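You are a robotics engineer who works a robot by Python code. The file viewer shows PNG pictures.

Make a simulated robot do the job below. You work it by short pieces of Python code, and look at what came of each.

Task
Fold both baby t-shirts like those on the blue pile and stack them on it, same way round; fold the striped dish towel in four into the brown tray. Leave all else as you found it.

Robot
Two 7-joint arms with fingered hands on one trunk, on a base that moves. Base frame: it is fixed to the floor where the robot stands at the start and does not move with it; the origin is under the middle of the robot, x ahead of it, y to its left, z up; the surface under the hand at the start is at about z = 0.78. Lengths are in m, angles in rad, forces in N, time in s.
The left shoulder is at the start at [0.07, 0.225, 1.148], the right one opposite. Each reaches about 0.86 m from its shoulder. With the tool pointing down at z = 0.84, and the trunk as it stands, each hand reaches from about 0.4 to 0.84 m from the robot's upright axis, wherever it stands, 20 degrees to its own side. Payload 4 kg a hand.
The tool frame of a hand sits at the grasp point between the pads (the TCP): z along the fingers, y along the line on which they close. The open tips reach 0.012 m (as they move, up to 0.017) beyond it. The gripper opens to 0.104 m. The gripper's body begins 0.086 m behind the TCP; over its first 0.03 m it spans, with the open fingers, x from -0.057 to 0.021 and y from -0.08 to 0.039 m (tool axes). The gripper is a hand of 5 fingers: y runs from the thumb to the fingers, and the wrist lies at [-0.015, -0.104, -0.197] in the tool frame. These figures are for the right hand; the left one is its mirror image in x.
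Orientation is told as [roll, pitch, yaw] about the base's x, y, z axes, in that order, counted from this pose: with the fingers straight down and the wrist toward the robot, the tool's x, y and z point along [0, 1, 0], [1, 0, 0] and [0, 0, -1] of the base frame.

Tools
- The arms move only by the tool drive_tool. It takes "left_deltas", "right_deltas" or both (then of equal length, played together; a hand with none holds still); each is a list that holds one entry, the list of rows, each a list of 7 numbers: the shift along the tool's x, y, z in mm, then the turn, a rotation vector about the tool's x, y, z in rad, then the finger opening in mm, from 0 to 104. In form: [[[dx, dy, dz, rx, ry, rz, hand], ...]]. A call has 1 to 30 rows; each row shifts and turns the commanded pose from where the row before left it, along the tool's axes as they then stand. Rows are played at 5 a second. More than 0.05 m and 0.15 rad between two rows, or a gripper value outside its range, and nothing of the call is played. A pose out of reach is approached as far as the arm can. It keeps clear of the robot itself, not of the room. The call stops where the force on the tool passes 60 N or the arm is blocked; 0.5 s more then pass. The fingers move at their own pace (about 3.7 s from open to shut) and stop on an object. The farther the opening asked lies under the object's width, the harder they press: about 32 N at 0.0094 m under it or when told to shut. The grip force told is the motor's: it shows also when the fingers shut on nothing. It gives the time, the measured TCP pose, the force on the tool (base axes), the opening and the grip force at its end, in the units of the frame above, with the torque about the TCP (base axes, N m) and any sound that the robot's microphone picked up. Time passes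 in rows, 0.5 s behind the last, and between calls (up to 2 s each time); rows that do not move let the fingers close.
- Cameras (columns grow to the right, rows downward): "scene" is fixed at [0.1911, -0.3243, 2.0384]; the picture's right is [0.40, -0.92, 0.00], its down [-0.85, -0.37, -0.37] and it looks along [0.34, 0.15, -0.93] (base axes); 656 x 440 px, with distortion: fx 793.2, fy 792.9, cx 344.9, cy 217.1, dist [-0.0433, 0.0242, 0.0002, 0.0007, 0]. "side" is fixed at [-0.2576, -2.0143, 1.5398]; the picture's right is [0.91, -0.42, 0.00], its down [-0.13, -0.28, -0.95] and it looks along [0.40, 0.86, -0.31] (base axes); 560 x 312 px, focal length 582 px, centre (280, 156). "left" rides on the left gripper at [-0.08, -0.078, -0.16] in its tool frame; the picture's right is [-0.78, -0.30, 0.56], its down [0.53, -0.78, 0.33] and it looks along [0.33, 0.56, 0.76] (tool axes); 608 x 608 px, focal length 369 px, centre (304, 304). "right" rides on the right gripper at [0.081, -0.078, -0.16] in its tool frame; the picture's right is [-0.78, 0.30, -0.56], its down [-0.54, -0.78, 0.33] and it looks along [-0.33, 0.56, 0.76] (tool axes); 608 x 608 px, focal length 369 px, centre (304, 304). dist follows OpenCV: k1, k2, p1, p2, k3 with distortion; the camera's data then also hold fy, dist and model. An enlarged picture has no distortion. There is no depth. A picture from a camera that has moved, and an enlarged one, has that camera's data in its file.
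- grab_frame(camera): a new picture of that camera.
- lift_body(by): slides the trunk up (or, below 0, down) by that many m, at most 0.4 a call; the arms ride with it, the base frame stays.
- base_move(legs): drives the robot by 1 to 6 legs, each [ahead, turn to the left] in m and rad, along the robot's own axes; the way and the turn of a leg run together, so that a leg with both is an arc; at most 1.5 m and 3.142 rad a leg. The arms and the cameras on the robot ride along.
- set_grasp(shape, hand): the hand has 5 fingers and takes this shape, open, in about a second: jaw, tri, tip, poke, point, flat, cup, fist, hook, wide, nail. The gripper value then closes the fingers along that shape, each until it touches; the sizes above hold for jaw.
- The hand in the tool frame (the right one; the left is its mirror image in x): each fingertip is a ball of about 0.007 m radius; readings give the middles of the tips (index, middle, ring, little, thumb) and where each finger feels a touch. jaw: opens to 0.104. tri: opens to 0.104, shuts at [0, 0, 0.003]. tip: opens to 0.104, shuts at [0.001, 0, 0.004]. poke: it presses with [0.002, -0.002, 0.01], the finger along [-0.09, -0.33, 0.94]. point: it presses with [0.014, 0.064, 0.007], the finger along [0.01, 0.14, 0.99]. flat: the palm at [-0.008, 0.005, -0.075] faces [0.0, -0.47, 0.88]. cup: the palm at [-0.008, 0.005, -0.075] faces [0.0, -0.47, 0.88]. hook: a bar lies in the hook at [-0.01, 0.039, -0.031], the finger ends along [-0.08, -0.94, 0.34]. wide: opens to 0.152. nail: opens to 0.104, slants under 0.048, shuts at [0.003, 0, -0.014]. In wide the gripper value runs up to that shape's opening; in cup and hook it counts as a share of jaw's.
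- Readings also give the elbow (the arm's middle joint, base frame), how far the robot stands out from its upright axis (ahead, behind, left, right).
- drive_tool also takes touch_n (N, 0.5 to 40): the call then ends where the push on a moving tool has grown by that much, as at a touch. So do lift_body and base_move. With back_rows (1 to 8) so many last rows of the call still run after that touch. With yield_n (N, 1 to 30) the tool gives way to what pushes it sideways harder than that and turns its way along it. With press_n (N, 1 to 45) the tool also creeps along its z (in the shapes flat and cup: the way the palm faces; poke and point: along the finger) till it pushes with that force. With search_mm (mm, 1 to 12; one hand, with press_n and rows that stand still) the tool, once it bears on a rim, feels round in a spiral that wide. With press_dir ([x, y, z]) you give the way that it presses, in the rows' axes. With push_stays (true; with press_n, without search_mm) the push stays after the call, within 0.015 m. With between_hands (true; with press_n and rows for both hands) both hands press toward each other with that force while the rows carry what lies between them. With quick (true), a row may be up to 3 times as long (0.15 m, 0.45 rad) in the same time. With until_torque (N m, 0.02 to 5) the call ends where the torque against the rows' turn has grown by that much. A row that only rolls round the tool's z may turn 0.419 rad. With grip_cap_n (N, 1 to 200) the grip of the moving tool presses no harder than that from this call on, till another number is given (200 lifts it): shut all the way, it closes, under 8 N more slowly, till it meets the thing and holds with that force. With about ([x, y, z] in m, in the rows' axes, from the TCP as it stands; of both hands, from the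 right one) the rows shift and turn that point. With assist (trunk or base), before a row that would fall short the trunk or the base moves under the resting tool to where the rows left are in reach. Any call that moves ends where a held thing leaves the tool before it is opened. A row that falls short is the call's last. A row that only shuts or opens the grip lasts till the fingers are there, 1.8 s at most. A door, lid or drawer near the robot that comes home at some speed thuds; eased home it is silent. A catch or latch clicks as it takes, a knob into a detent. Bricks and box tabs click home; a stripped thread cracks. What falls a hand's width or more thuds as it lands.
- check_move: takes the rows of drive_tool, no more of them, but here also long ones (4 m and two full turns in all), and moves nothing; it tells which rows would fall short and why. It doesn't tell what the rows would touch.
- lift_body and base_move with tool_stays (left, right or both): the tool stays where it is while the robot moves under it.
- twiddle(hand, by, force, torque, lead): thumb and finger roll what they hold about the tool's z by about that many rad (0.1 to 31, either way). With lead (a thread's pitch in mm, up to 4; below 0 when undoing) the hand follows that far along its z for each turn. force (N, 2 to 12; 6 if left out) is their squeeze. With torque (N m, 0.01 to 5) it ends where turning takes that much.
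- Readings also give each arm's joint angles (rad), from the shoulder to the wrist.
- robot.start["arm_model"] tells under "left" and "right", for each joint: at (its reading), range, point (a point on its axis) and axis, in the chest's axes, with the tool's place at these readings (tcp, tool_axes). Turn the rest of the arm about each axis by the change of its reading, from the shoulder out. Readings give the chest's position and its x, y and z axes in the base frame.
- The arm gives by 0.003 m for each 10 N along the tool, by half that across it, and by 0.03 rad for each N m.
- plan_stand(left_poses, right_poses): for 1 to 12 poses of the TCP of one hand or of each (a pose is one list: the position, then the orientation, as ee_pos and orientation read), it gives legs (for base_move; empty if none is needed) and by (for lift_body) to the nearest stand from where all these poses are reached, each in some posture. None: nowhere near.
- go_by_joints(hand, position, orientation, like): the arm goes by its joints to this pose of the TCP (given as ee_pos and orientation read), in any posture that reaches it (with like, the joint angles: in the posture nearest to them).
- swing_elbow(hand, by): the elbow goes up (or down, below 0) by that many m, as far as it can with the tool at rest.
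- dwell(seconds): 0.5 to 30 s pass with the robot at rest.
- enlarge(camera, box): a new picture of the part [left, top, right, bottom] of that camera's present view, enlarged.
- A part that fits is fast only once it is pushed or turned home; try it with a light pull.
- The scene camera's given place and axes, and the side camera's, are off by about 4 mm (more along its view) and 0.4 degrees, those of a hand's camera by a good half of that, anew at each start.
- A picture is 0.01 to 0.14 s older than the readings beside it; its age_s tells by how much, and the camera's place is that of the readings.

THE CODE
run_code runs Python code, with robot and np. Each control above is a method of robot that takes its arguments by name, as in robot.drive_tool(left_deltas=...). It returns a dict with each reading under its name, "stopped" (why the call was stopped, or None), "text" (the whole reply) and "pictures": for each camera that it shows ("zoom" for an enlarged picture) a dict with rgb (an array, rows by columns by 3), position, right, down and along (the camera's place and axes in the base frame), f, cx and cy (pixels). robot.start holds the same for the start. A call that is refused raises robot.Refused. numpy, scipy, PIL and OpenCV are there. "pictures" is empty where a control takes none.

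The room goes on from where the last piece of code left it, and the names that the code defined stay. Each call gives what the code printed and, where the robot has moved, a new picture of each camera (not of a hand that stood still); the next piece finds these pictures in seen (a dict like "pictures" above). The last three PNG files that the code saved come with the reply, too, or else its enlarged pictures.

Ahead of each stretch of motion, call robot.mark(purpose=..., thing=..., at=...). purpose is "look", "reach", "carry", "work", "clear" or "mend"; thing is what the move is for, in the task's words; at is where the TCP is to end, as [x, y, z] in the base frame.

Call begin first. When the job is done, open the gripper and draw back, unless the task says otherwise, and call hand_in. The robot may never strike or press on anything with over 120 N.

Request:
begin()

```text
The code runs in /workdir/runs/start0.
clock: 0.0
left_ee_pos: [0.4934, 0.0733, 0.9245]
left_orientation: [0.0, 0.0, 0.0]
left_wrist_force: [0.0, 0.0, 0.0]
left_torque: [0.0, 0.0, 0.0]
left_grip_width: 0.1036
left_finger_force: 0.2
left_shape: jaw
left_fingertips: [[-0.0057, 0.0585, 0.0033], [0.0107, 0.0589, 0.0036], [0.0276, 0.0606, 0.0002], [0.0429, 0.0576, -0.0193], [-0.0004, -0.0596, 0.0022]]
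left_joint angles: [0.461, -0.162, -0.375, 2.122, -0.237, -1.995, 0.248]
left_elbow: [0.231, 0.165, 0.865]
right_ee_pos: [0.4316, -0.3648, 1.0149]
right_orientation: [0.002, 0.002, 0.0]
right_wrist_force: [0.0, 0.0, 0.0]
right_torque: [0.0, 0.0, 0.0]
right_grip_width: 0.1036
right_finger_force: 0.1
right_shape: jaw
right_fingertips: [[0.006, 0.0581, 0.003], [-0.0107, 0.0591, 0.0038], [-0.028, 0.0589, 0.0006], [-0.0435, 0.0578, -0.019], [0.0, -0.0591, 0.0027]]
right_joint angles: [0.216, 1.965, -0.194, 2.269, 1.44, -0.85, 0.798]
right_elbow: [0.063, -0.531, 1.272]
trunk travel left (down, up): [-0.643, 0.297]
robot x, y, heading: [-0.0003, 0.0003, 0.001]
stands out: [0.57, 0.27, 0.31, 0.61]
chest position: [0.0002, -0.0003, 1.1475]
chest axes: [[1.0, 0.0, -0.0001], [0.0, 1.0, 0.0002], [0.0001, -0.0002, 1.0]]
at 0 s; pictures: scene, right, left, side
```

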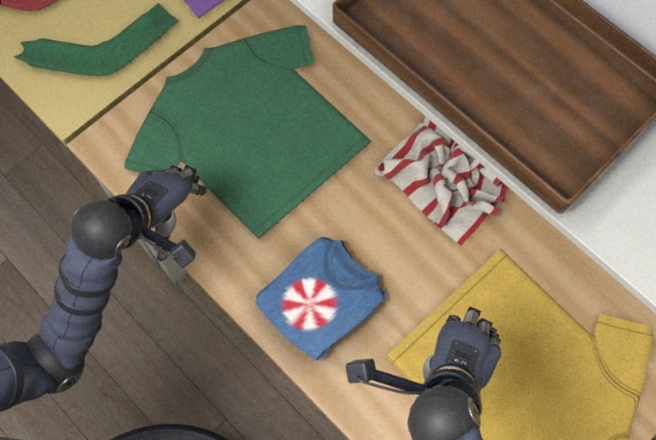

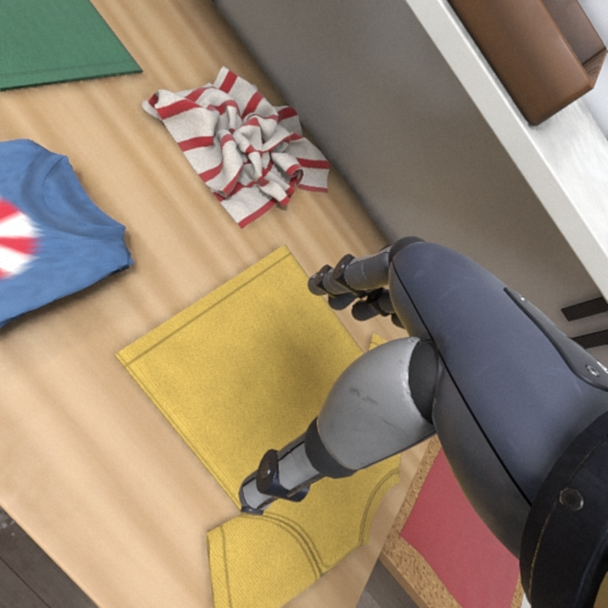

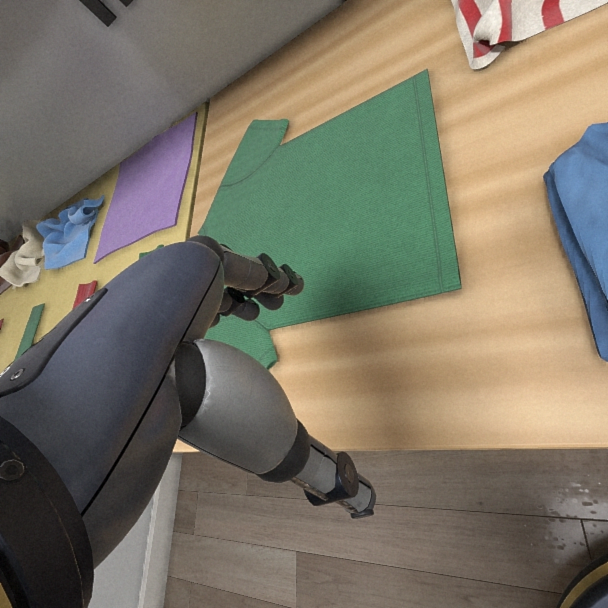

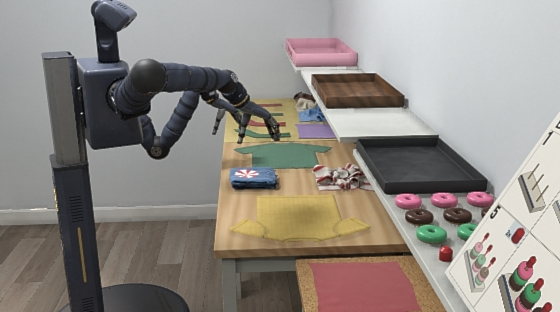

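```python
import numpy as np, cv2
from PIL import Image
print(robot.start.keys())
for k,v in robot.start['pictures'].items():
    print(k, {a:(b if a!='rgb' else b.shape) for a,b in v.items()})
print(robot.start['arm_model'])
r=robot.enlarge(camera='scene', box=[240,220,400,380]); print(r['text'])
z=r['pictures']['zoom']; print({a:(b if a!='rgb' else b.shape) for a,b in z.items()})
r=robot.enlarge(camera='side', box=[200,130,400,260])
r=robot.enlarge(camera='right', box=[0,110,250,360])
```

```text
dict_keys(['stopped', 'text', 'clock', 'left_ee_pos', 'left_orientation', 'left_wrist_force', 'left_torque', 'left_grip_width', 'left_finger_force', 'left_shape', 'left_fingertips', 'left_joint angles', 'left_elbow', 'right_ee_pos', 'right_orientation', 'right_wrist_force', 'right_torque', 'right_grip_width', 'right_finger_force', 'right_shape', 'right_fingertips', 'right_joint angles', 'right_elbow', 'trunk travel left (down, up)', 'robot x, y, heading', 'stands out', 'chest position', 'chest axes', 'pictures', 'arm_model'])
scene {'position': array([ 0.1911, -0.3243,  2.0384]), 'right': array([ 0.3998, -0.9166,  0.    ]), 'down': array([-0.8499, -0.3707, -0.3745]), 'along': array([ 0.3433,  0.1497, -0.9272]), 'f': 793.2, 'cx': 344.9, 'cy': 217.1, 'fy': 792.9, 'dist': array([-0.0433,  0.0242,  0.0002,  0.0007,  0.    ]), 'model': 'radial', 'age_s': 0.06, 'rgb': (440, 656, 3)}
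right {'position': array([ 0.3541, -0.2848,  1.1748]), 'right': array([ 0.2966, -0.777 ,  0.5552]), 'down': array([-0.7767, -0.5346, -0.3332]), 'along': array([ 0.5557, -0.3324, -0.7621]), 'f': 369.4, 'cx': 304.0, 'cy': 304.0, 'age_s': 0.025, 'rgb': (608, 608, 3)}
left {'position': array([ 0.4159, -0.0077,  1.0835]), 'right': array([-0.2954, -0.7757, -0.5577]), 'down': array([-0.7769,  0.5348, -0.3324]), 'along': array([ 0.5561,  0.3351, -0.7606]), 'f': 369.4, 'cx': 304.0, 'cy': 304.0, 'age_s': 0.039, 'rgb': (608, 608, 3)}
side {'position': array([-0.2576, -2.0143,  1.5398]), 'right': array([ 0.9054, -0.4245,  0.    ]), 'down': array([-0.1322, -0.282 , -0.9503]), 'along': array([ 0.4034,  0.8604, -0.3115]), 'f': 582.2, 'cx': 280.0, 'cy': 156.0, 'age_s': 0.112, 'rgb': (312, 560, 3)}
{'left': {'at': [0.46147, -0.16162, -0.37577, 2.1218, -0.23771, -1.99578, 0.24871], 'range': [[-1.15192, 2.96706], [-0.40143, 2.56563], [-2.56563, 2.56563], [0.03491, 2.51327], [-2.86234, 2.86234], [-2.00713, 2.00713], [-3.00197, 3.00197]], 'point': [[0.0698, 0.1552, 0.0], [0.0698, 0.2252, 0.0], [0.1134, 0.2093, -0.0874], [0.231, 0.1648, -0.2822], [0.2923, 0.136, -0.207], [0.3887, 0.0888, -0.0256], [0.4218, 0.0888, -0.0695]], 'axis': [[0.0, -1.0, 0.0002], [0.8953, 0.0001, 0.4454], [-0.4396, 0.1611, 0.8837], [-0.3952, -0.9181, -0.0292], [-0.4571, 0.2242, -0.8607], [-0.1966, -0.9692, -0.1481], [-0.6018, 0.0001, 0.7986]], 'slides': [False, False, False, False, False, False, False], 'tcp': [0.4931, 0.0738, -0.2228], 'tool_axes': [[0.0, 1.0, -0.0001], [1.0, 0.0, 0.0], [0.0, -0.0001, -1.0]]}, 'right': {'at': [0.21729, 1.96472, -0.19373, 2.26963, 1.44007, -0.84928, 0.79709], 'range': [[-1.15192, 2.96706], [-0.40143, 2.56563], [-2.56563, 2.56563], [0.03491, 2.51327], [-2.86234, 2.86234], [-2.00713, 2.00713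], [-3.00197, 3.00197]], 'point': [[0.0698, -0.1548, 0.0001], [0.0698, -0.2248, 0.0001], [0.0617, -0.3162, 0.0372], [0.0625, -0.531, 0.1246], [0.155, -0.4927, 0.1098], [0.327, -0.3795, 0.0651], [0.3601, -0.3794, 0.0211]], 'axis': [[0.0, -1.0, 0.0002], [-0.9765, 0.0, -0.2157], [-0.0828, -0.9233, 0.375], [-0.0074, 0.3768, 0.9263], [0.8162, 0.5375, -0.2121], [0.5719, -0.6989, 0.4296], [0.6011, 0.0007, -0.7991]], 'slides': [False, False, False, False, False, False, False], 'tcp': [0.4313, -0.3643, -0.1322], 'tool_axes': [[-0.0003, 1.0, 0.0006], [1.0, 0.0003, -0.0008], [-0.0008, 0.0006, -1.0]]}}
2.77 times; it has an f, cx and cy of its own
{'position': array([ 0.1911, -0.3243,  2.0384]), 'right': array([ 0.3998, -0.9166,  0.    ]), 'down': array([-0.8499, -0.3707, -0.3745]), 'along': array([ 0.3433,  0.1497, -0.9272]), 'f': 2193.9, 'cx': 397.0, 'cy': -8.1, 'age_s': 0.06, 'rgb': (444, 656, 3)}
at 0 s; pictures: 002_zoom.png, 003_zoom.png, 004_zoom.png
```

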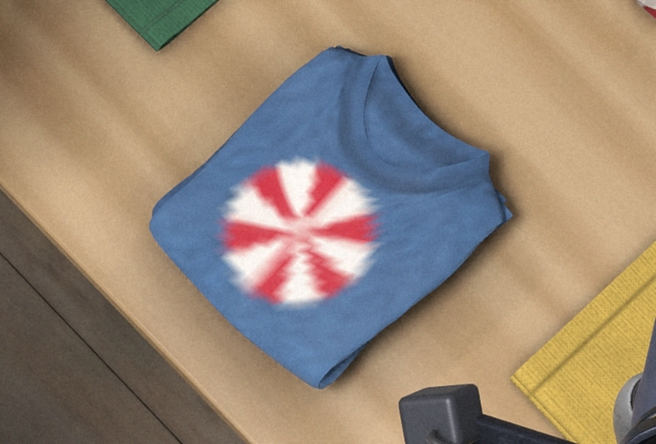

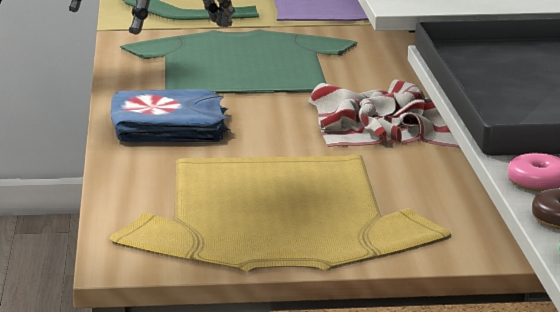

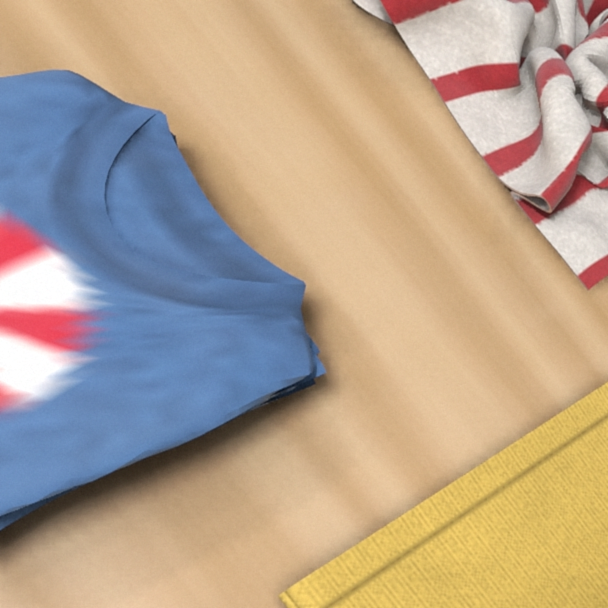

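```python
def proj(c,P):
    P=np.asarray(P,float); d=P-np.asarray(c['position'])
    x=d@np.asarray(c['right']); y=d@np.asarray(c['down']); z=d@np.asarray(c['along'])
    z=np.where(z>1e-4,z,np.nan)
    x=x/z;y=y/z
    if 'dist' in c and c['dist'] is not None:
        k1,k2,p1,p2,k3=c['dist']; r2=x*x+y*y; k=1+k1*r2+k2*r2*r2+k3*r2**3
        x,y=x*k+2*p1*x*y+p2*(r2+2*x*x), y*k+p1*(r2+2*y*y)+2*p2*x*y
    return np.stack([c['cx']+c['f']*x, c['cy']+c.get('fy',c['f'])*y],-1)
def ray(c,u,v):
    x=(u-c['cx'])/c['f']; y=(v-c['cy'])/c.get('fy',c['f'])
    if 'dist' in c and c['dist'] is not None:
        K=np.array([[c['f'],0,c['cx']],[0,c.get('fy',c['f']),c['cy']],[0,0,1]])
        x,y=cv2.undistortPoints(np.array([[[u,v]]],float),K,np.array(c['dist'],float))[0,0]
    d=x*np.asarray(c['right'])+y*np.asarray(c['down'])+np.asarray(c['along'])
    return d/np.linalg.norm(d)
def onz(c,u,v,z=0.78):
    d=ray(c,u,v); p=np.asarray(c['position']); return p+d*(z-p[2])/d[2]
def tri(obs):
    A=np.zeros((3,3));b=np.zeros(3)
    for c,u,v in obs:
        d=ray(c,u,v);M=np.eye(3)-np.outer(d,d);A+=M;b+=M@np.asarray(c['position'])
    P=np.linalg.solve(A,b)
    return P,[np.round(proj(c,P)-[u,v],1).tolist() for c,u,v in obs]
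def ortho(c,xr=(0.3,1.1),yr=(-0.8,0.5),z=0.78,s=800,name=None,grid=0.05):
    H=int((xr[1]-xr[0])*s);W=int((yr[1]-yr[0])*s)
    X=xr[1]-(np.arange(H)+.5)/s;Y=yr[1]-(np.arange(W)+.5)/s
    P=np.stack([np.repeat(X[:,None],W,1),np.repeat(Y[None],H,0),np.full((H,W),z)],-1)
    uv=np.nan_to_num(proj(c,P),nan=-1).astype(np.float32)
    im=cv2.remap(np.ascontiguousarray(c['rgb']),uv[...,0]-.5,uv[...,1]-.5,cv2.INTER_CUBIC)
    if grid:
        ov=im.copy()
        for x in np.arange(np.ceil(xr[0]/grid)*grid,xr[1],grid):
            r=int((xr[1]-x)*s);cv2.line(ov,(0,r),(W,r),(255,255,255),1)
        for y in np.arange(np.ceil(yr[0]/grid)*grid,yr[1],grid):
            q=int((yr[1]-y)*s);cv2.line(ov,(q,0),(q,H),(255,255,255),1)
        im=cv2.addWeighted(ov,.25,im,.75,0)
        for x in np.arange(np.ceil(xr[0]/grid)*grid,xr[1],grid):
            r=int((xr[1]-x)*s);cv2.putText(im,'%.2f'%x,(0,r+4),0,.38,(0,255,255),1)
        for y in np.arange(np.ceil(yr[0]/grid)*grid,yr[1],grid):
            q=int((yr[1]-y)*s);cv2.putText(im,'%.2f'%y,(q-16,10),0,.33,(0,255,255),1)
    if name: Image.fromarray(im).save(name)
    return im
S0=robot.start['pictures']
ortho(S0['scene'],name='o1.png');ortho(S0['right'],name='o2.png');ortho(S0['left'],name='o3.png');
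```

```text
at 0 s; pictures: o1.png, o2.png, o3.png
```

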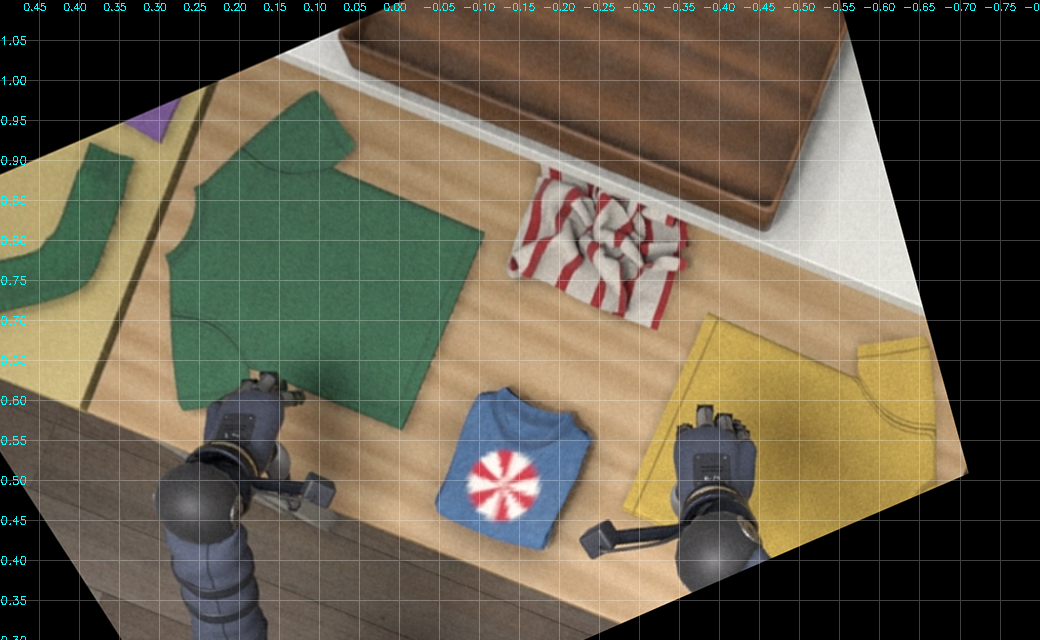

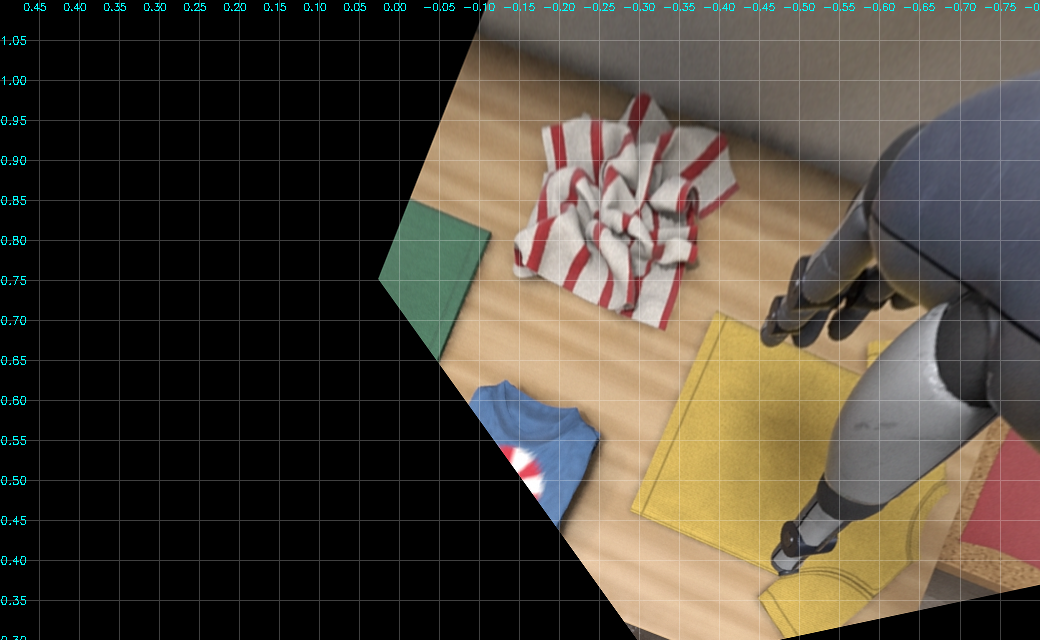

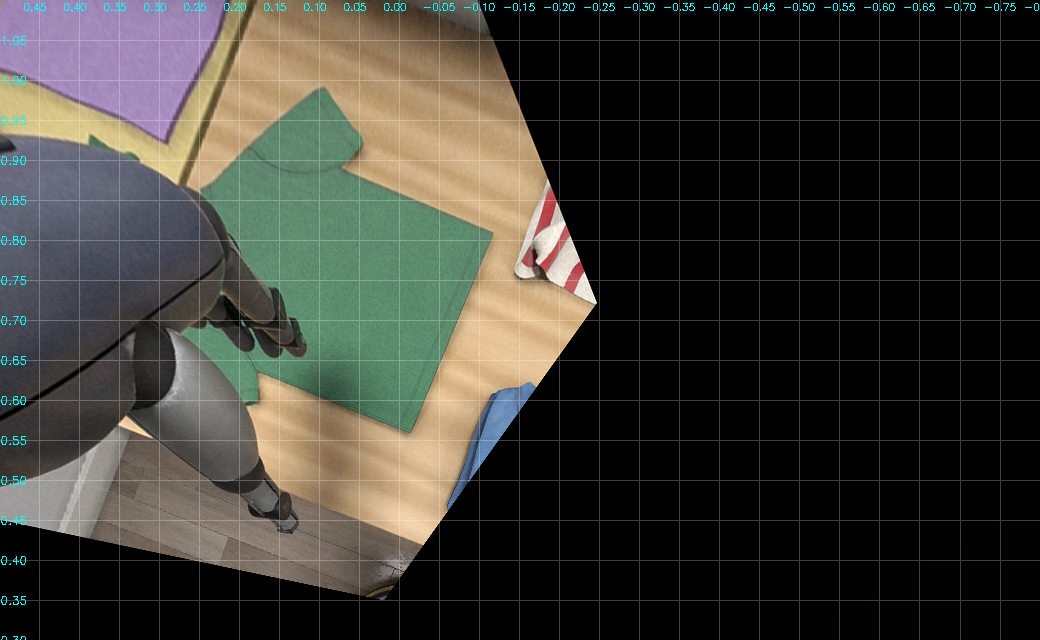

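```python
TH=-0.382
U=np.array([np.cos(TH),np.sin(TH),0]);V=np.array([-np.sin(TH),np.cos(TH),0]);Z=np.array([0,0,1.])
RT=np.stack([U,V,Z],1)
def T2B(p): return np.asarray(p,float)@RT.T
def B2T(p): return np.asarray(p,float)@RT
def ortho(c,xr=(0.3,1.1),yr=(-0.6,0.7),z=0.78,s=800,name=None,grid=0.05):
    H=int((xr[1]-xr[0])*s);W=int((yr[1]-yr[0])*s)
    X=xr[1]-(np.arange(H)+.5)/s;Y=yr[1]-(np.arange(W)+.5)/s
    P=T2B(np.stack([np.repeat(X[:,None],W,1),np.repeat(Y[None],H,0),np.full((H,W),z)],-1))
    uv=np.nan_to_num(proj(c,P),nan=-1).astype(np.float32)
    im=cv2.remap(np.ascontiguousarray(c['rgb']),uv[...,0]-.5,uv[...,1]-.5,cv2.INTER_CUBIC)
    if grid:
        ov=im.copy()
        xs=np.arange(np.ceil(xr[0]/grid-1e-6)*grid,xr[1],grid);ys=np.arange(np.ceil(yr[0]/grid-1e-6)*grid,yr[1],grid)
        for x in xs:
            r=int(round((xr[1]-x)*s));cv2.line(ov,(0,r),(W,r),(255,255,255),1)
        for y in ys:
            q=int(round((yr[1]-y)*s));cv2.line(ov,(q,0),(q,H),(255,255,255),1)
        im=cv2.addWeighted(ov,.25,im,.75,0)
        for x in xs:
            r=int((xr[1]-x)*s);cv2.putText(im,'%.2f'%x,(0,r+4),0,.38,(0,255,255),1)
        for y in ys:
            q=int((yr[1]-y)*s);cv2.putText(im,'%.2f'%y,(q-16,10),0,.33,(0,255,255),1)
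    if name: Image.fromarray(im).save(name)
    return im
ortho(S0['scene'],name='o1.png');ortho(S0['right'],name='o2.png')
r=robot.enlarge(camera='side', box=[270,40,500,200]); zs=r['pictures']['zoom']
Image.fromarray(zs['rgb']).resize((1120,624)).save('z.png')
```

```text
at 0 s; pictures: o1.png, o2.png, z.png
```

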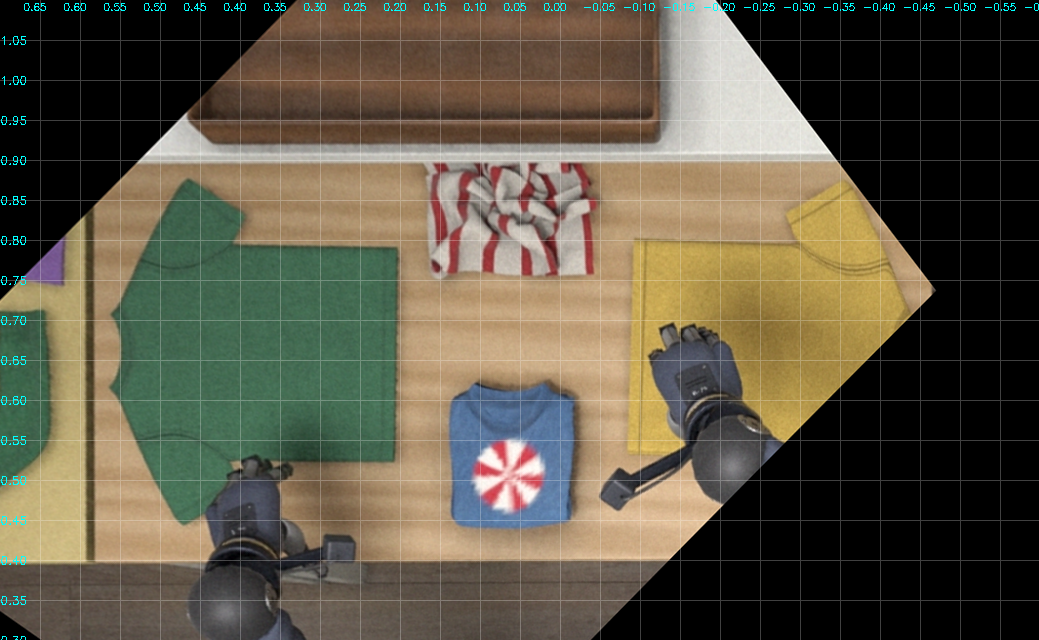

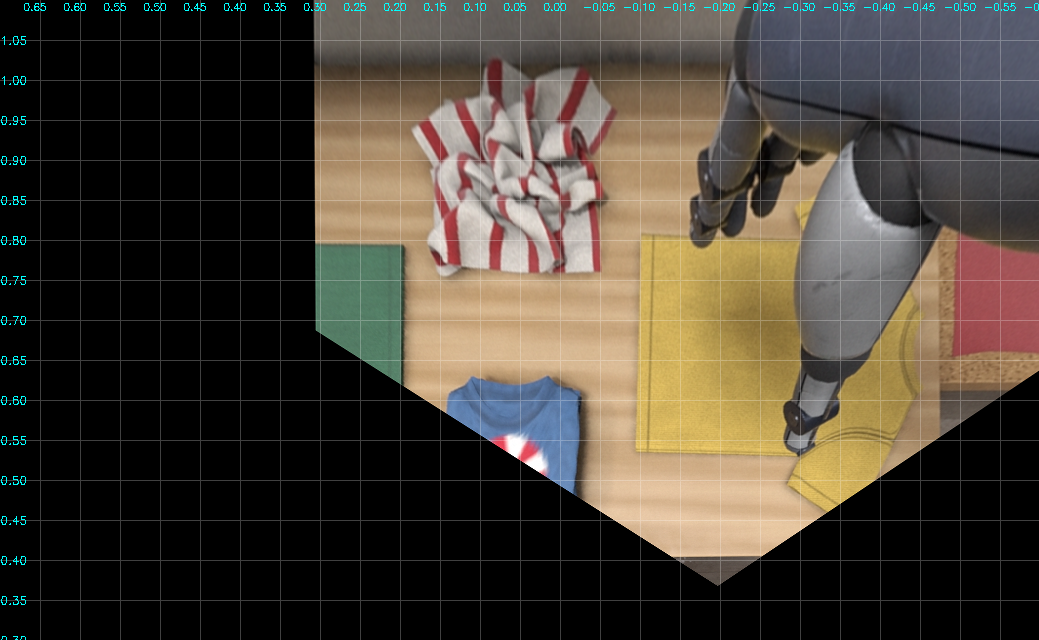

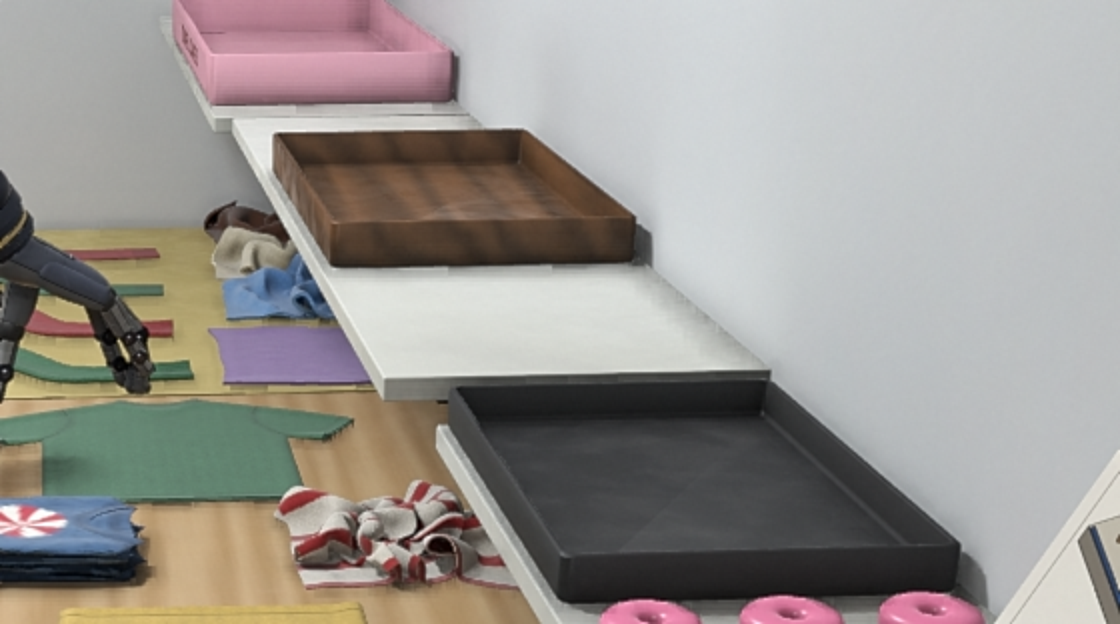

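```python
sc=S0['scene']
P,e=tri([(sc,562,207),(zs,331/2,223/2)]);print('tray near right top',B2T(P),e)
P,e=tri([(sc,333,3),(zs,274/2,133/2)]);print('tray near left top',B2T(P),e)
zt=P[2]
for n,(u,v) in dict(trNR=(331,223),trNL=(274,133),trFL=(525,128),trFR=(636,217)).items(): print(n,B2T(onz(zs,u/2,v/2,zt)))
# shelf edge: intersect planes
def plane(c,a,b):
    n=np.cross(ray(c,*a),ray(c,*b));n/=np.linalg.norm(n);return n,n@np.asarray(c['position'])
def line2(c1,a1,b1,c2,a2,b2,vs):
    n1,d1=plane(c1,a1,b1);n2,d2=plane(c2,a2,b2)
    return [B2T(np.linalg.solve(np.stack([n1,n2,V]),[d1,d2,v])).round(4) for v in vs]
print(line2(sc,(301,2),(654,303),zs,(233/2,121/2),(385/2,381/2),[-.2,0,.3]))
a=robot.enlarge(camera='scene', box=[440,100,656,320])['pictures']['zoom']
b=robot.enlarge(camera='side', box=[222,155,292,195])['pictures']['zoom']
c=robot.enlarge(camera='right', box=[120,50,350,240])['pictures']['zoom']
```

```text
tray near right top [ 0.75901681 -0.14864216  1.13675549] [[2.4, -2.5], [-2.3, 1.2]]
tray near left top [0.7624416  0.26688187 1.13942899] [[-0.8, 1.0], [0.8, -0.3]]
trNR [ 0.76224596 -0.15235052  1.13942899]
trNL [0.76042181 0.26257776 1.13942899]
trFL [1.01491597 0.27646363 1.13942899]
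trFR [ 1.01739036 -0.14367136  1.13942899]
[array([ 0.7545, -0.2   ,  1.1004]), array([0.7606, 0.    , 1.0867]), array([0.7698, 0.3   , 1.0661])]
at 0 s; pictures: 006_zoom.png, 007_zoom.png, 008_zoom.png
```

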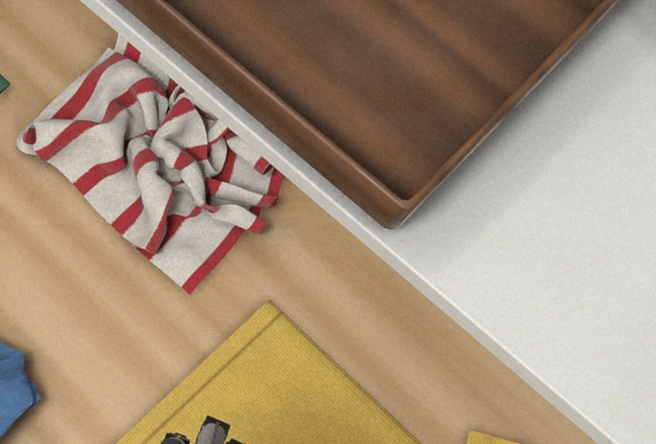

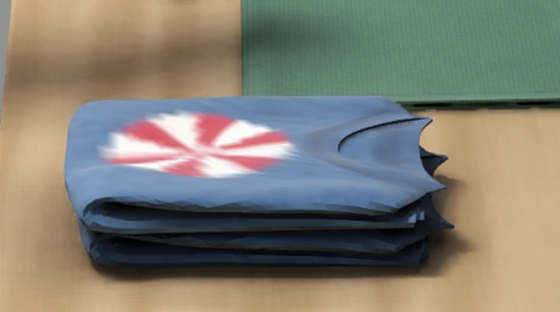

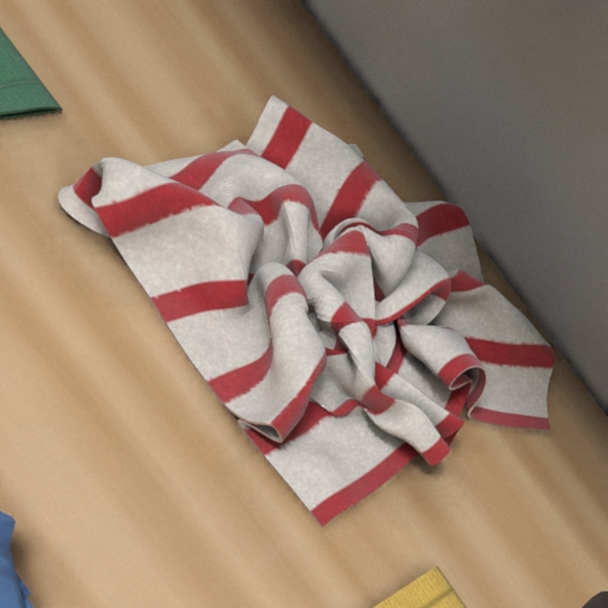

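```python
from scipy.spatial.transform import Rotation as Rot, Slerp
from scipy.optimize import least_squares
R0=np.array([[0,1,0],[1,0,0],[0,0,-1.]]).T
def rpy2R(o): return Rot.from_euler('xyz',o).as_matrix()@R0
def R2rpy(R): return Rot.from_matrix(R@R0.T).as_euler('xyz')
def rv(v): return Rot.from_rotvec(np.asarray(v,float)).as_matrix()
def ori(yaw=0,tilt=0,side=0):
    # table-frame orientation -> base. yaw deg (left +), tilt deg: + = fingers point forward (wrist lower), side: about tool y
    R=rv(Z*np.radians(yaw))@R0
    R=R@rv([-np.radians(tilt),0,0])@rv([0,np.radians(side),0])
    return RT@R
AM=robot.start['arm_model']
def fk(h,q,full=False):
    m=AM[h];R=np.eye(3);t=np.zeros(3);pts=[];axs=[]
    for i in range(7):
        a=np.array(m['axis'][i]);a=a/np.linalg.norm(a);p=np.array(m['point'][i])
        pts.append(R@p+t);axs.append(R@a)
        d=q[i]-m['at'][i];K=np.array([[0,-a[2],a[1]],[a[2],0,-a[0]],[-a[1],a[0],0]])
        Ri=np.eye(3)+np.sin(d)*K+(1-np.cos(d))*K@K
        t=R@(p-Ri@p)+t;R=R@Ri
    P=R@np.array(m['tcp'])+t;Rt=R@np.array(m['tool_axes']).T
    return (P,Rt,np.array(pts),np.array(axs)) if full else (P,Rt)
def ik(h,P,R,q0,it=60):
    lo,hi=np.array(AM[h]['range']).T;q=np.array(q0,float)
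    for k in range(it):
        p,r,pts,axs=fk(h,q,True)
        e=np.r_[P-p,0.3*Rot.from_matrix(R@r.T).as_rotvec()]
        if np.linalg.norm(e)<2e-4:break
        J=np.vstack([np.cross(axs,p-pts).T,0.3*axs.T])
        W=np.ones(7)
        for _ in range(2):
            Jw=J*W;dq=W*(Jw.T@np.linalg.solve(Jw@Jw.T+1e-4*np.eye(6),e))
            W=np.where(((q<=lo+.02)&(dq<0))|((q>=hi-.02)&(dq>0)),0,W)
        dq*=min(1,.3/max(1e-9,abs(dq).max()))
        q=np.clip(q+dq,lo+.01,hi-.01)
    return q,np.linalg.norm(e)
print(ori(0,30)@[0,0,1], B2T(ori(0,30)@[0,0,1]))
ST=robot.start
def pose(h,s=None):
    s=s or ST
    return np.array(s[h+'_ee_pos'],float),rpy2R(s[h+'_orientation'])
def delta(p0,Ra,p1,Rb,g):
    return list((Ra.T@(p1-p0))*1000)+list(Rot.from_matrix(Ra.T@Rb).as_rotvec())+[float(g)]
p,R=pose('left')
print(robot.check_move(left_deltas=[[delta(p,R,T2B([.47,.455,.8]),ori(0),50)]])['text'])
def PP(p,R): return list(T2B(p))+list(R2rpy(R))
r=robot.plan_stand(left_poses=[PP([.47,.455,.79],ori(0)),PP([.85,.455,.79],ori(0)),PP([.62,.455,.81],ori(0,30)),PP([.70,.455,.81],ori(0,-20))],right_poses=[PP([.54,.22,.79],ori(0)),PP([.78,.22,.79],ori(0))]);print(r)
```

```text
[ 0.46396047 -0.18638853 -0.8660254 ] [ 5.00000000e-01  9.67292669e-18 -8.66025404e-01]
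every row is in reach
left fingertips at the last pose, as now bent (base frame): [[0.657, 0.22, 0.797], [0.664, 0.235, 0.796], [0.672, 0.251, 0.8], [0.674, 0.266, 0.819], [0.551, 0.269, 0.798]]
{'stopped': None, 'text': 'legs: [[0.375, 0.0]]\nby: 0.1', 'legs': [[0.375, 0.0]], 'by': 0.1, 'pictures': {}}
at 0 s; pictures: scene, side
```

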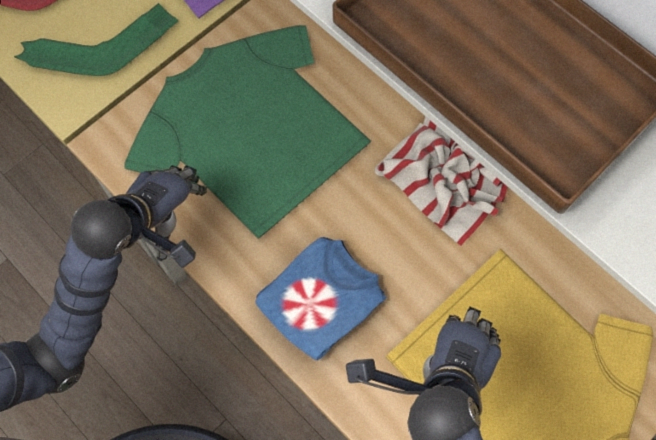

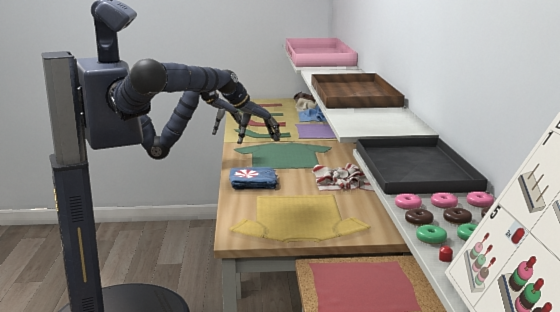

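```python
def onu(c,u,v,uu):
    d=B2T(ray(c,u,v));p=B2T(c['position']);return p+d*(uu-p[0])/d[0]
print('brackets',onu(S0['left'],110,22,1.03),onu(S0['left'],130,3,1.03),onu(S0['right'],565,312,1.03),onu(S0['right'],562,345,1.03))
zg=robot.enlarge(camera='scene', box=[100,10,390,250])['pictures']['zoom']
zb=robot.enlarge(camera='scene', box=[240,220,400,380])['pictures']['zoom']
P,e=tri([(zb,387,56),(b,432,119)]);print('collar L',B2T(P),e)
P,e=tri([(zb,489,152),(b,445,188)]);print('collar R',B2T(P),e)
P,e=tri([(zb,300,231),(b,198,152)]);print('print',B2T(P),e)
P,e=tri([(zb,489,152),(S0['right'],125,226)]);print('collar R',B2T(P),e)
P,e=tri([(sc,502,250),(S0['right'],286,245)]);print('yellow corner',B2T(P),e)
P,e=tri([(sc,388,356),(S0['right'],115,354)]);print('yellow corner',B2T(P),e)
P,e=tri([(sc,371,141),(S0['left'],428,69),(S0['right'],143,71)]);print('green corner',B2T(P),e)
ortho(zg,(0.4,0.92),(0.15,0.62),z=0.783,s=1700,name='o1.png',grid=0.02)
ortho(zb,(0.4,0.66),(-0.07,0.19),z=0.825,s=2500,name='o2.png',grid=0.02);
```

```text
brackets [1.03       0.6181995  0.95714197] [1.03       0.56680835 0.95510067] [ 1.03       -0.45070865  0.95634509] [ 1.03       -0.50717103  0.92399476]
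collar L [0.61478855 0.09996601 0.80537194] [[0.6, -0.6], [-0.9, 0.5]]
collar R [0.6165278  0.01566295 0.8011265 ] [[0.6, -0.7], [-1.0, 0.6]]
print [0.50232986 0.05785499 0.80614041] [[0.1, -0.0], [0.0, 0.2]]
collar R [0.61981675 0.01319286 0.79611747] [[7.2, 1.0], [-4.2, -1.7]]
yellow corner [ 0.79578315 -0.10077123  0.79335328] [[1.5, 1.6], [-1.3, -2.2]]
yellow corner [ 0.52819271 -0.09417744  0.81467284] [[1.2, 2.1], [-1.5, -3.8]]
green corner [0.78938922 0.19580292 0.7841475 ] [[3.0, 2.3], [-3.7, 1.0], [-2.0, -2.0]]
at 0 s; pictures: o1.png, o2.png
```

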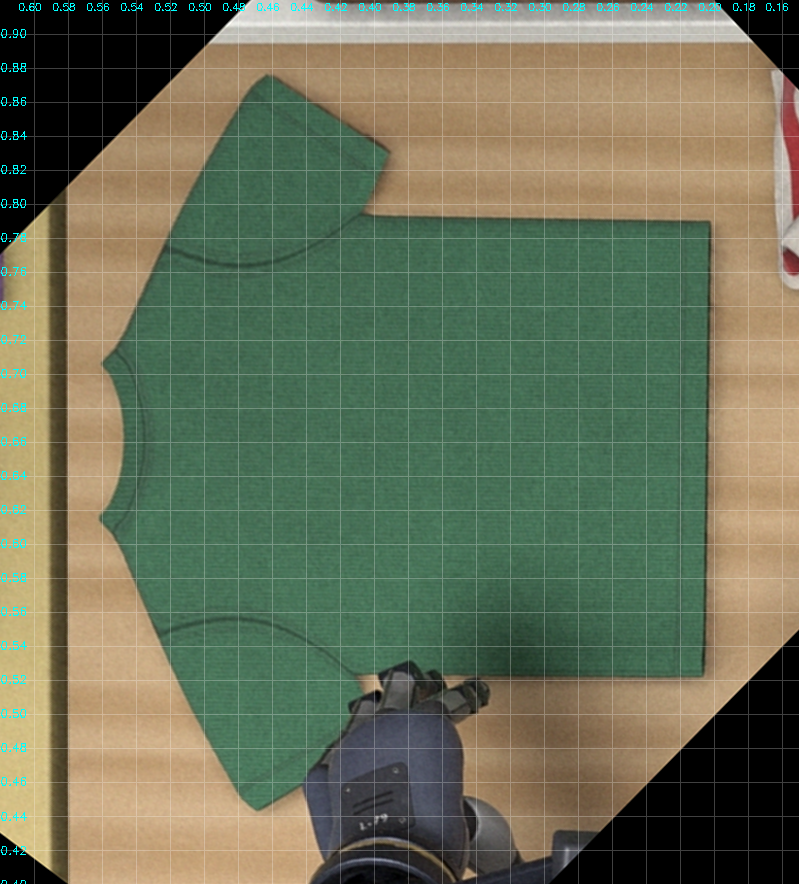

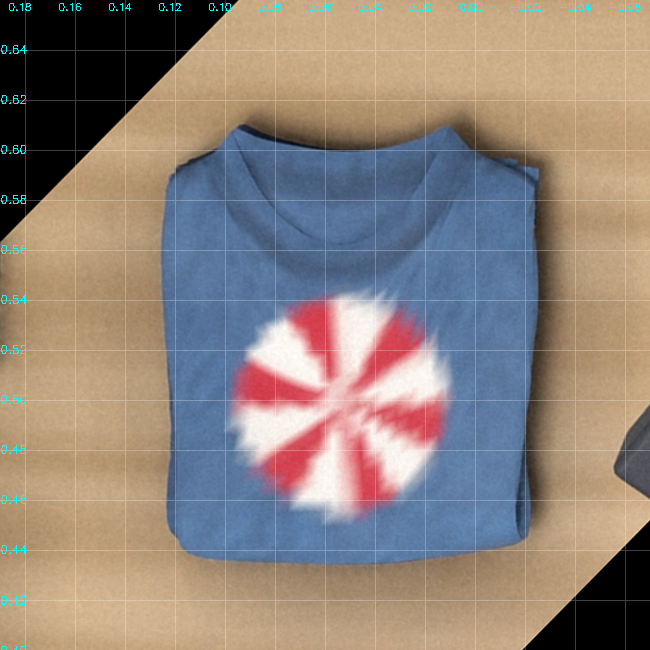

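```python
zy=robot.enlarge(camera='scene', box=[370,230,656,440])['pictures']['zoom']
zsd=robot.enlarge(camera='side', box=[215,135,385,250])['pictures']['zoom']
zl=robot.enlarge(camera='left', box=[200,40,480,320])['pictures']['zoom']
zr=robot.enlarge(camera='right', box=[0,20,400,420])['pictures']['zoom']
def mask(im,col):
    hsv=cv2.cvtColor(cv2.GaussianBlur(im,(0,0),1.0),cv2.COLOR_RGB2HSV).astype(int)
    H,S_,Vv=hsv[...,0],hsv[...,1],hsv[...,2]
    if col=='g': return (H>45)&(H<90)&(S_>50)&(Vv>35)
    if col=='y': return (H>=20)&(H<32)&(S_>135)&(Vv>70)
    if col=='b': return (H>95)&(H<115)&(S_>80)&(Vv>70)
def corner(c,p,d,col,w=0.025,z=0.784):
    s=2000;xr=(p[0]-w,p[0]+w);yr=(p[1]-w,p[1]+w)
    im=ortho(c,xr,yr,z,s,grid=0);m=mask(im,col);r,q=np.nonzero(m)
    if len(r)<50:return None,im
    X=xr[1]-(r+.5)/s;Y=yr[1]-(q+.5)/s;k=np.argsort(X*d[0]+Y*d[1])[-6:]
    P=np.array([X[k].mean(),Y[k].mean(),z]);im=im.copy();cv2.circle(im,(int(q[k].mean()),int(r[k].mean())),2,(255,0,0),-1)
    return P,im
PT=dict(gFH=((.79,.2),(1,-1),'g',['scene','left','right']),gNH=((.523,.203),(-1,-1),'g',['scene','left']),
 gFS=((.876,.46),(1,0),'g',['scene','left']),gFS2=((.83,.39),(0.2,-1),'g',['scene','left']),
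 yFH=((.8,-.097),(1,1),'y',['scene','right','side']),yNH=((.536,-.09),(-1,1),'y',['scene','right','side']),
 yNS2=((.497,-.283),(-.2,1),'y',['right','side']),yFS2=((.835,-.285),(.2,1),'y',['scene','side']))
OBS=[];rows=[]
for n,(p,d,col,cams) in PT.items():
    row=[]
    for cn in cams:
        c={'scene':zg if col=='g' else zy,'left':zl,'right':zr if n!='yNS2' else S0['right'],'side':zsd}[cn]
        P,im=corner(c,p,d,col);print(n,cn,None if P is None else P.round(4));row.append(cv2.resize(im,(100,100)))
        if P is not None:OBS.append((n,cn,c,proj(c,T2B(P))))
    while len(row)<3:row.append(np.zeros((100,100,3),np.uint8))
    rows.append(np.vstack(row))
Image.fromarray(np.hstack(rows)).save('m.png')
Image.fromarray(zsd['rgb']).resize((1120,624)).save('z.png')
```

```text
gFH scene [0.7877 0.2034 0.784 ]
gFH left [0.7876 0.1933 0.784 ]
gFH right [0.7878 0.193  0.784 ]
gNH scene [0.523 0.207 0.784]
gNH left [0.5222 0.1959 0.784 ]
gFS scene [0.8739 0.4612 0.784 ]
gFS left [0.8761 0.4513 0.784 ]
gFS2 scene [0.8293 0.3923 0.784 ]
gFS2 left [0.8305 0.383  0.784 ]
yFH scene [ 0.7984 -0.0941  0.784 ]
yFH right [ 0.7984 -0.105   0.784 ]
yFH side None
yNH scene [ 0.5333 -0.0868  0.784 ]
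yNH right [ 0.5365 -0.0968  0.784 ]
yNH side None
yNS2 right [ 0.4939 -0.2845  0.784 ]
yNS2 side [ 0.4934 -0.2955  0.784 ]
yFS2 scene [ 0.8305 -0.2835  0.784 ]
yFS2 side [ 0.8398 -0.2995  0.784 ]
at 0 s; pictures: m.png, z.png
```

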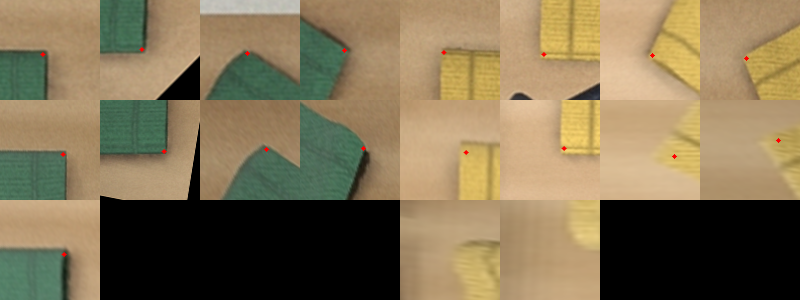

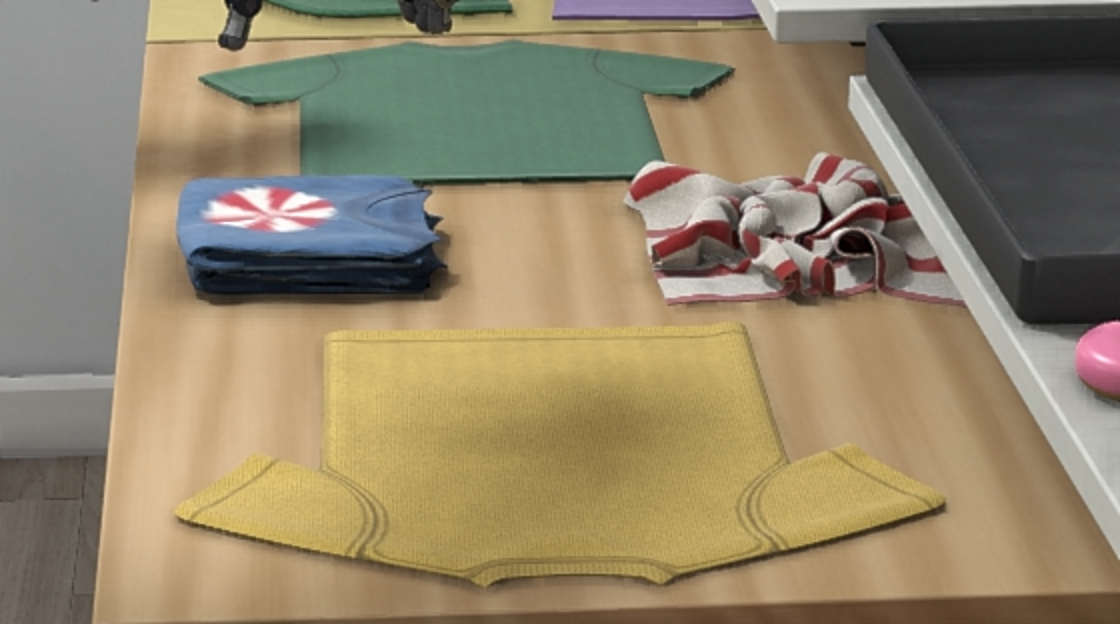

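```python
def fixcam(c):
    c=dict(c)
    if np.linalg.norm(np.asarray(c['position'])-sc['position'])<1e-3:
        Rr=rv(U*(-0.0058));c['position']=np.asarray(c['position'])-0.003*V
        for k in('right','down','along'):c[k]=Rr@np.asarray(c[k])
    return c
print(corner(fixcam(zg),(.79,.2),(1,-1),'g')[0],corner(fixcam(zy),(.8,-.097),(1,1),'y')[0])
def chestT(u,v,hd,z): return T2B([u,v,z]),rv(Z*(TH+hd))
def sweep(h,pT,Rb,stand,n=14,seed=0):
    C,Rc=chestT(*stand);P=Rc.T@(T2B(pT)-C);R=Rc.T@Rb
    lo,hi=np.array(AM[h]['range']).T;rng=np.random.default_rng(seed);out=[]
    for k in range(n):
        q0=np.array([rng.uniform(0,1.2),rng.uniform(0,2),rng.uniform(-1,1),rng.uniform(.8,2.2),rng.uniform(-1.5,1.5),rng.uniform(-1.8,-.3),rng.uniform(-1,1)])
        q,e=ik(h,P,R,q0,40)
        if e<1e-3:
            _,_,pts,_=fk(h,q,True);el=B2T(C+Rc@pts[3]);out.append((el,q,np.minimum(q-lo,hi-q).min()))
    return out
keys=[('left',[.478,.455,.79],ori(-10)),('left',[.70,.455,.81],ori(-10,-20)),('left',[.845,.45,.79],ori(-10)),('left',[.62,.45,.81],ori(-10,25)),
('right',[.545,.22,.79],ori(10)),('right',[.63,.22,.81],ori(10,-20)),('right',[.77,.22,.79],ori(10)),('right',[.69,.22,.81],ori(10,25))]
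for stand in [(.12,.30,0,1.1475),(.15,.25,0,1.1475),(.186,.075,.382,1.1475)]:
    print(stand)
    for h,p,R in keys:
        o=sweep(h,p,R,stand)
        if o:
            b_=max(o,key=lambda t:t[2]);print(' ',h,p,len(o),'elbow z',round(min(t[0][2] for t in o),2),round(max(t[0][2] for t in o),2),'best',b_[0].round(2),b_[1].round(2),round(b_[2],2))
        else: print(' ',h,p,'none')
```

```text
[0.78666667 0.19208333 0.784     ] [ 0.79816667 -0.10475     0.784     ]
(0.12, 0.3, 0, 1.1475)
  left [0.478, 0.455, 0.79] 9 elbow z 0.83 1.02 best [0.34 0.79 1.02] [ 0.86  1.01 -1.56  2.47  0.23 -1.36  1.4 ] 0.04
  left [0.7, 0.455, 0.81] 9 elbow z 0.91 0.99 best [0.44 0.67 0.99] [ 0.97  0.52 -0.99  1.48  0.86 -1.49  0.58] 0.51
  left [0.845, 0.45, 0.79] 11 elbow z 0.93 1.17 best [0.47 0.63 1.01] [ 1.08  0.37 -1.11  1.01  0.78 -0.94  0.46] 0.77
  left [0.62, 0.45, 0.81] 10 elbow z 0.82 1.03 best [0.36 0.78 1.03] [ 0.98  0.95 -1.65  2.19 -0.2  -1.1   1.6 ] 0.32
  right [0.545, 0.22, 0.79] 8 elbow z 0.82 0.9 best [ 0.33 -0.09  0.9 ] [ 0.47  0.56 -0.98  2.22  0.2  -1.56  0.95] 0.29
  right [0.63, 0.22, 0.81] 9 elbow z 0.88 0.96 best [ 0.43 -0.05  0.96] [ 0.87  0.43 -1.    1.73  0.74 -1.65  0.8 ] 0.36
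  right [0.77, 0.22, 0.79] 10 elbow z 0.88 1.21 best [ 0.48 -0.05  1.04] [ 1.2   0.45 -1.49  1.39  0.73 -1.    0.96] 0.85
  right [0.69, 0.22, 0.81] 10 elbow z 0.82 0.95 best [ 0.38 -0.11  0.95] [ 0.75  0.64 -1.24  1.93 -0.09 -1.09  1.25] 0.58
(0.15, 0.25, 0, 1.1475)
  left [0.478, 0.455, 0.79] none
  left [0.7, 0.455, 0.81] 10 elbow z 0.9 0.99 best [0.44 0.67 0.99] [ 0.91  0.69 -0.97  1.63  0.92 -1.48  0.57] 0.53
  left [0.845, 0.45, 0.79] 11 elbow z 0.91 1.19 best [0.47 0.63 1.  ] [ 1.01  0.54 -1.07  1.21  0.79 -0.97  0.46] 0.94
  left [0.62, 0.45, 0.81] 12 elbow z 0.82 1.11 best [0.39 0.75 1.11] [ 1.43  1.05 -2.25  2.27 -0.33 -1.08  1.94] 0.24
  right [0.545, 0.22, 0.79] 8 elbow z 0.82 0.87 best [0.22 0.05 0.82] [-0.05 -0.06 -0.58  2.22 -0.3  -1.59  0.28] 0.29
  right [0.63, 0.22, 0.81] 9 elbow z 0.87 0.94 best [ 0.46 -0.06  0.94] [ 0.83  0.32 -1.02  1.77  0.65 -1.73  0.9 ] 0.28
  right [0.77, 0.22, 0.79] 10 elbow z 0.88 1.22 best [ 0.52 -0.08  1.07] [ 1.33  0.37 -1.72  1.46  0.74 -1.01  1.21] 0.77
  right [0.69, 0.22, 0.81] 10 elbow z 0.82 0.95 best [ 0.33 -0.05  0.85] [ 0.31  0.29 -0.79  1.96 -0.27 -1.13  0.77] 0.55
(0.186, 0.075, 0.382, 1.1475)
  left [0.478, 0.455, 0.79] 14 elbow z 0.82 1.2 best [0.14 0.64 1.12] [ 1.41  1.31 -2.01  2.23  0.66 -0.61  0.79] 0.29
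  left [0.7, 0.455, 0.81] 9 elbow z 0.93 1.02 best [0.37 0.54 1.02] [ 1.09  0.48 -1.09  1.24  1.06 -1.35  0.08] 0.65
  left [0.845, 0.45, 0.79] 9 elbow z 0.99 1.06 best [0.44 0.45 1.03] [ 1.16  0.15 -1.    0.59  1.11 -0.86 -0.28] 0.55
  left [0.62, 0.45, 0.81] 12 elbow z 0.82 1.13 best [0.15 0.59 0.98] [ 0.45  0.99 -0.84  1.95  0.55 -0.46  0.48] 0.56
  right [0.545, 0.22, 0.79] 9 elbow z 0.82 0.85 best [ 0.36 -0.06  0.82] [ 0.09 -0.05 -0.85  2.1  -0.54 -1.81  0.82] 0.2
  right [0.63, 0.22, 0.81] 9 elbow z 0.85 0.91 best [ 0.57 -0.09  0.91] [ 0.72  0.25 -0.93  1.82  0.48 -1.92  1.2 ] 0.09
  right [0.77, 0.22, 0.79] 10 elbow z 0.86 1.04 best [ 0.65 -0.12  1.04] [ 1.23  0.45 -1.6   1.6   0.6  -1.33  1.53] 0.68
  right [0.69, 0.22, 0.81] 12 elbow z 0.82 1.07 best [ 0.44 -0.11  0.84] [ 0.28  0.17 -0.85  1.95 -0.61 -1.44  1.01] 0.56
at 0 s; pictures: none, as the robot has not moved
```

```python
def emul(pT,Rb,stand):
    C,Rc=chestT(*stand);Cn=np.array(ST['chest position']);Rn=np.array(ST['chest axes']).T
    M=Rn@Rc.T
    return Cn+M@(T2B(pT)-C),M@Rb
def chk(L=None,Rr=None,stand=None,g=40):
    kw={}
    for h,W in(('left',L),('right',Rr)):
        if not W:continue
        p,R=pose(h);rows=[]
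        for w in W:
            p1,R1=emul(w[0],w[1],stand) if stand else (T2B(w[0]),w[1])
            rows.append(delta(p,R,p1,R1,g));p,R=p1,R1
        kw[h+'_deltas']=[rows]
    t=robot.check_move(**kw)['text']
    return '\n'.join(l for l in t.split('\n') if 'fingertips at' not in l)
Lw=[([.478,.455,.90],ori(-10)),([.478,.455,.79],ori(-10)),([.587,.455,.87],ori(-10,-10)),([.70,.455,.81],ori(-10,-25)),([.74,.455,.83],ori(-10,0)),([.845,.45,.79],ori(-10)),([.73,.45,.86],ori(-10,20)),([.62,.45,.81],ori(-10,30))]
Rw=[([.545,.22,.90],ori(10)),([.545,.22,.79],ori(10)),([.587,.22,.83],ori(10,-10)),([.63,.22,.81],ori(10,-25)),([.68,.22,.84],ori(10,0)),([.77,.22,.79],ori(10)),([.73,.22,.83],ori(10,20)),([.69,.22,.81],ori(10,30))]
for stand in [(.12,.29,0,1.21),(.12,.29,0,1.25),(.10,.27,0,1.21)]:
    print(stand,chk(Lw,Rw,stand))
```

```text
(0.12, 0.29, 0, 1.21) left hand would fall short: row 1 (row 1: joint 4 at its end (1 is at the shoulder); short by 0.033 m and 0.017 rad; another posture of the arm reaches the last pose; with assist the robot looks for a place from which the rows are in reach)
(0.12, 0.29, 0, 1.25) every row is in reach
(0.1, 0.27, 0, 1.21) every row is in reach
at 0 s; pictures: scene, side
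```

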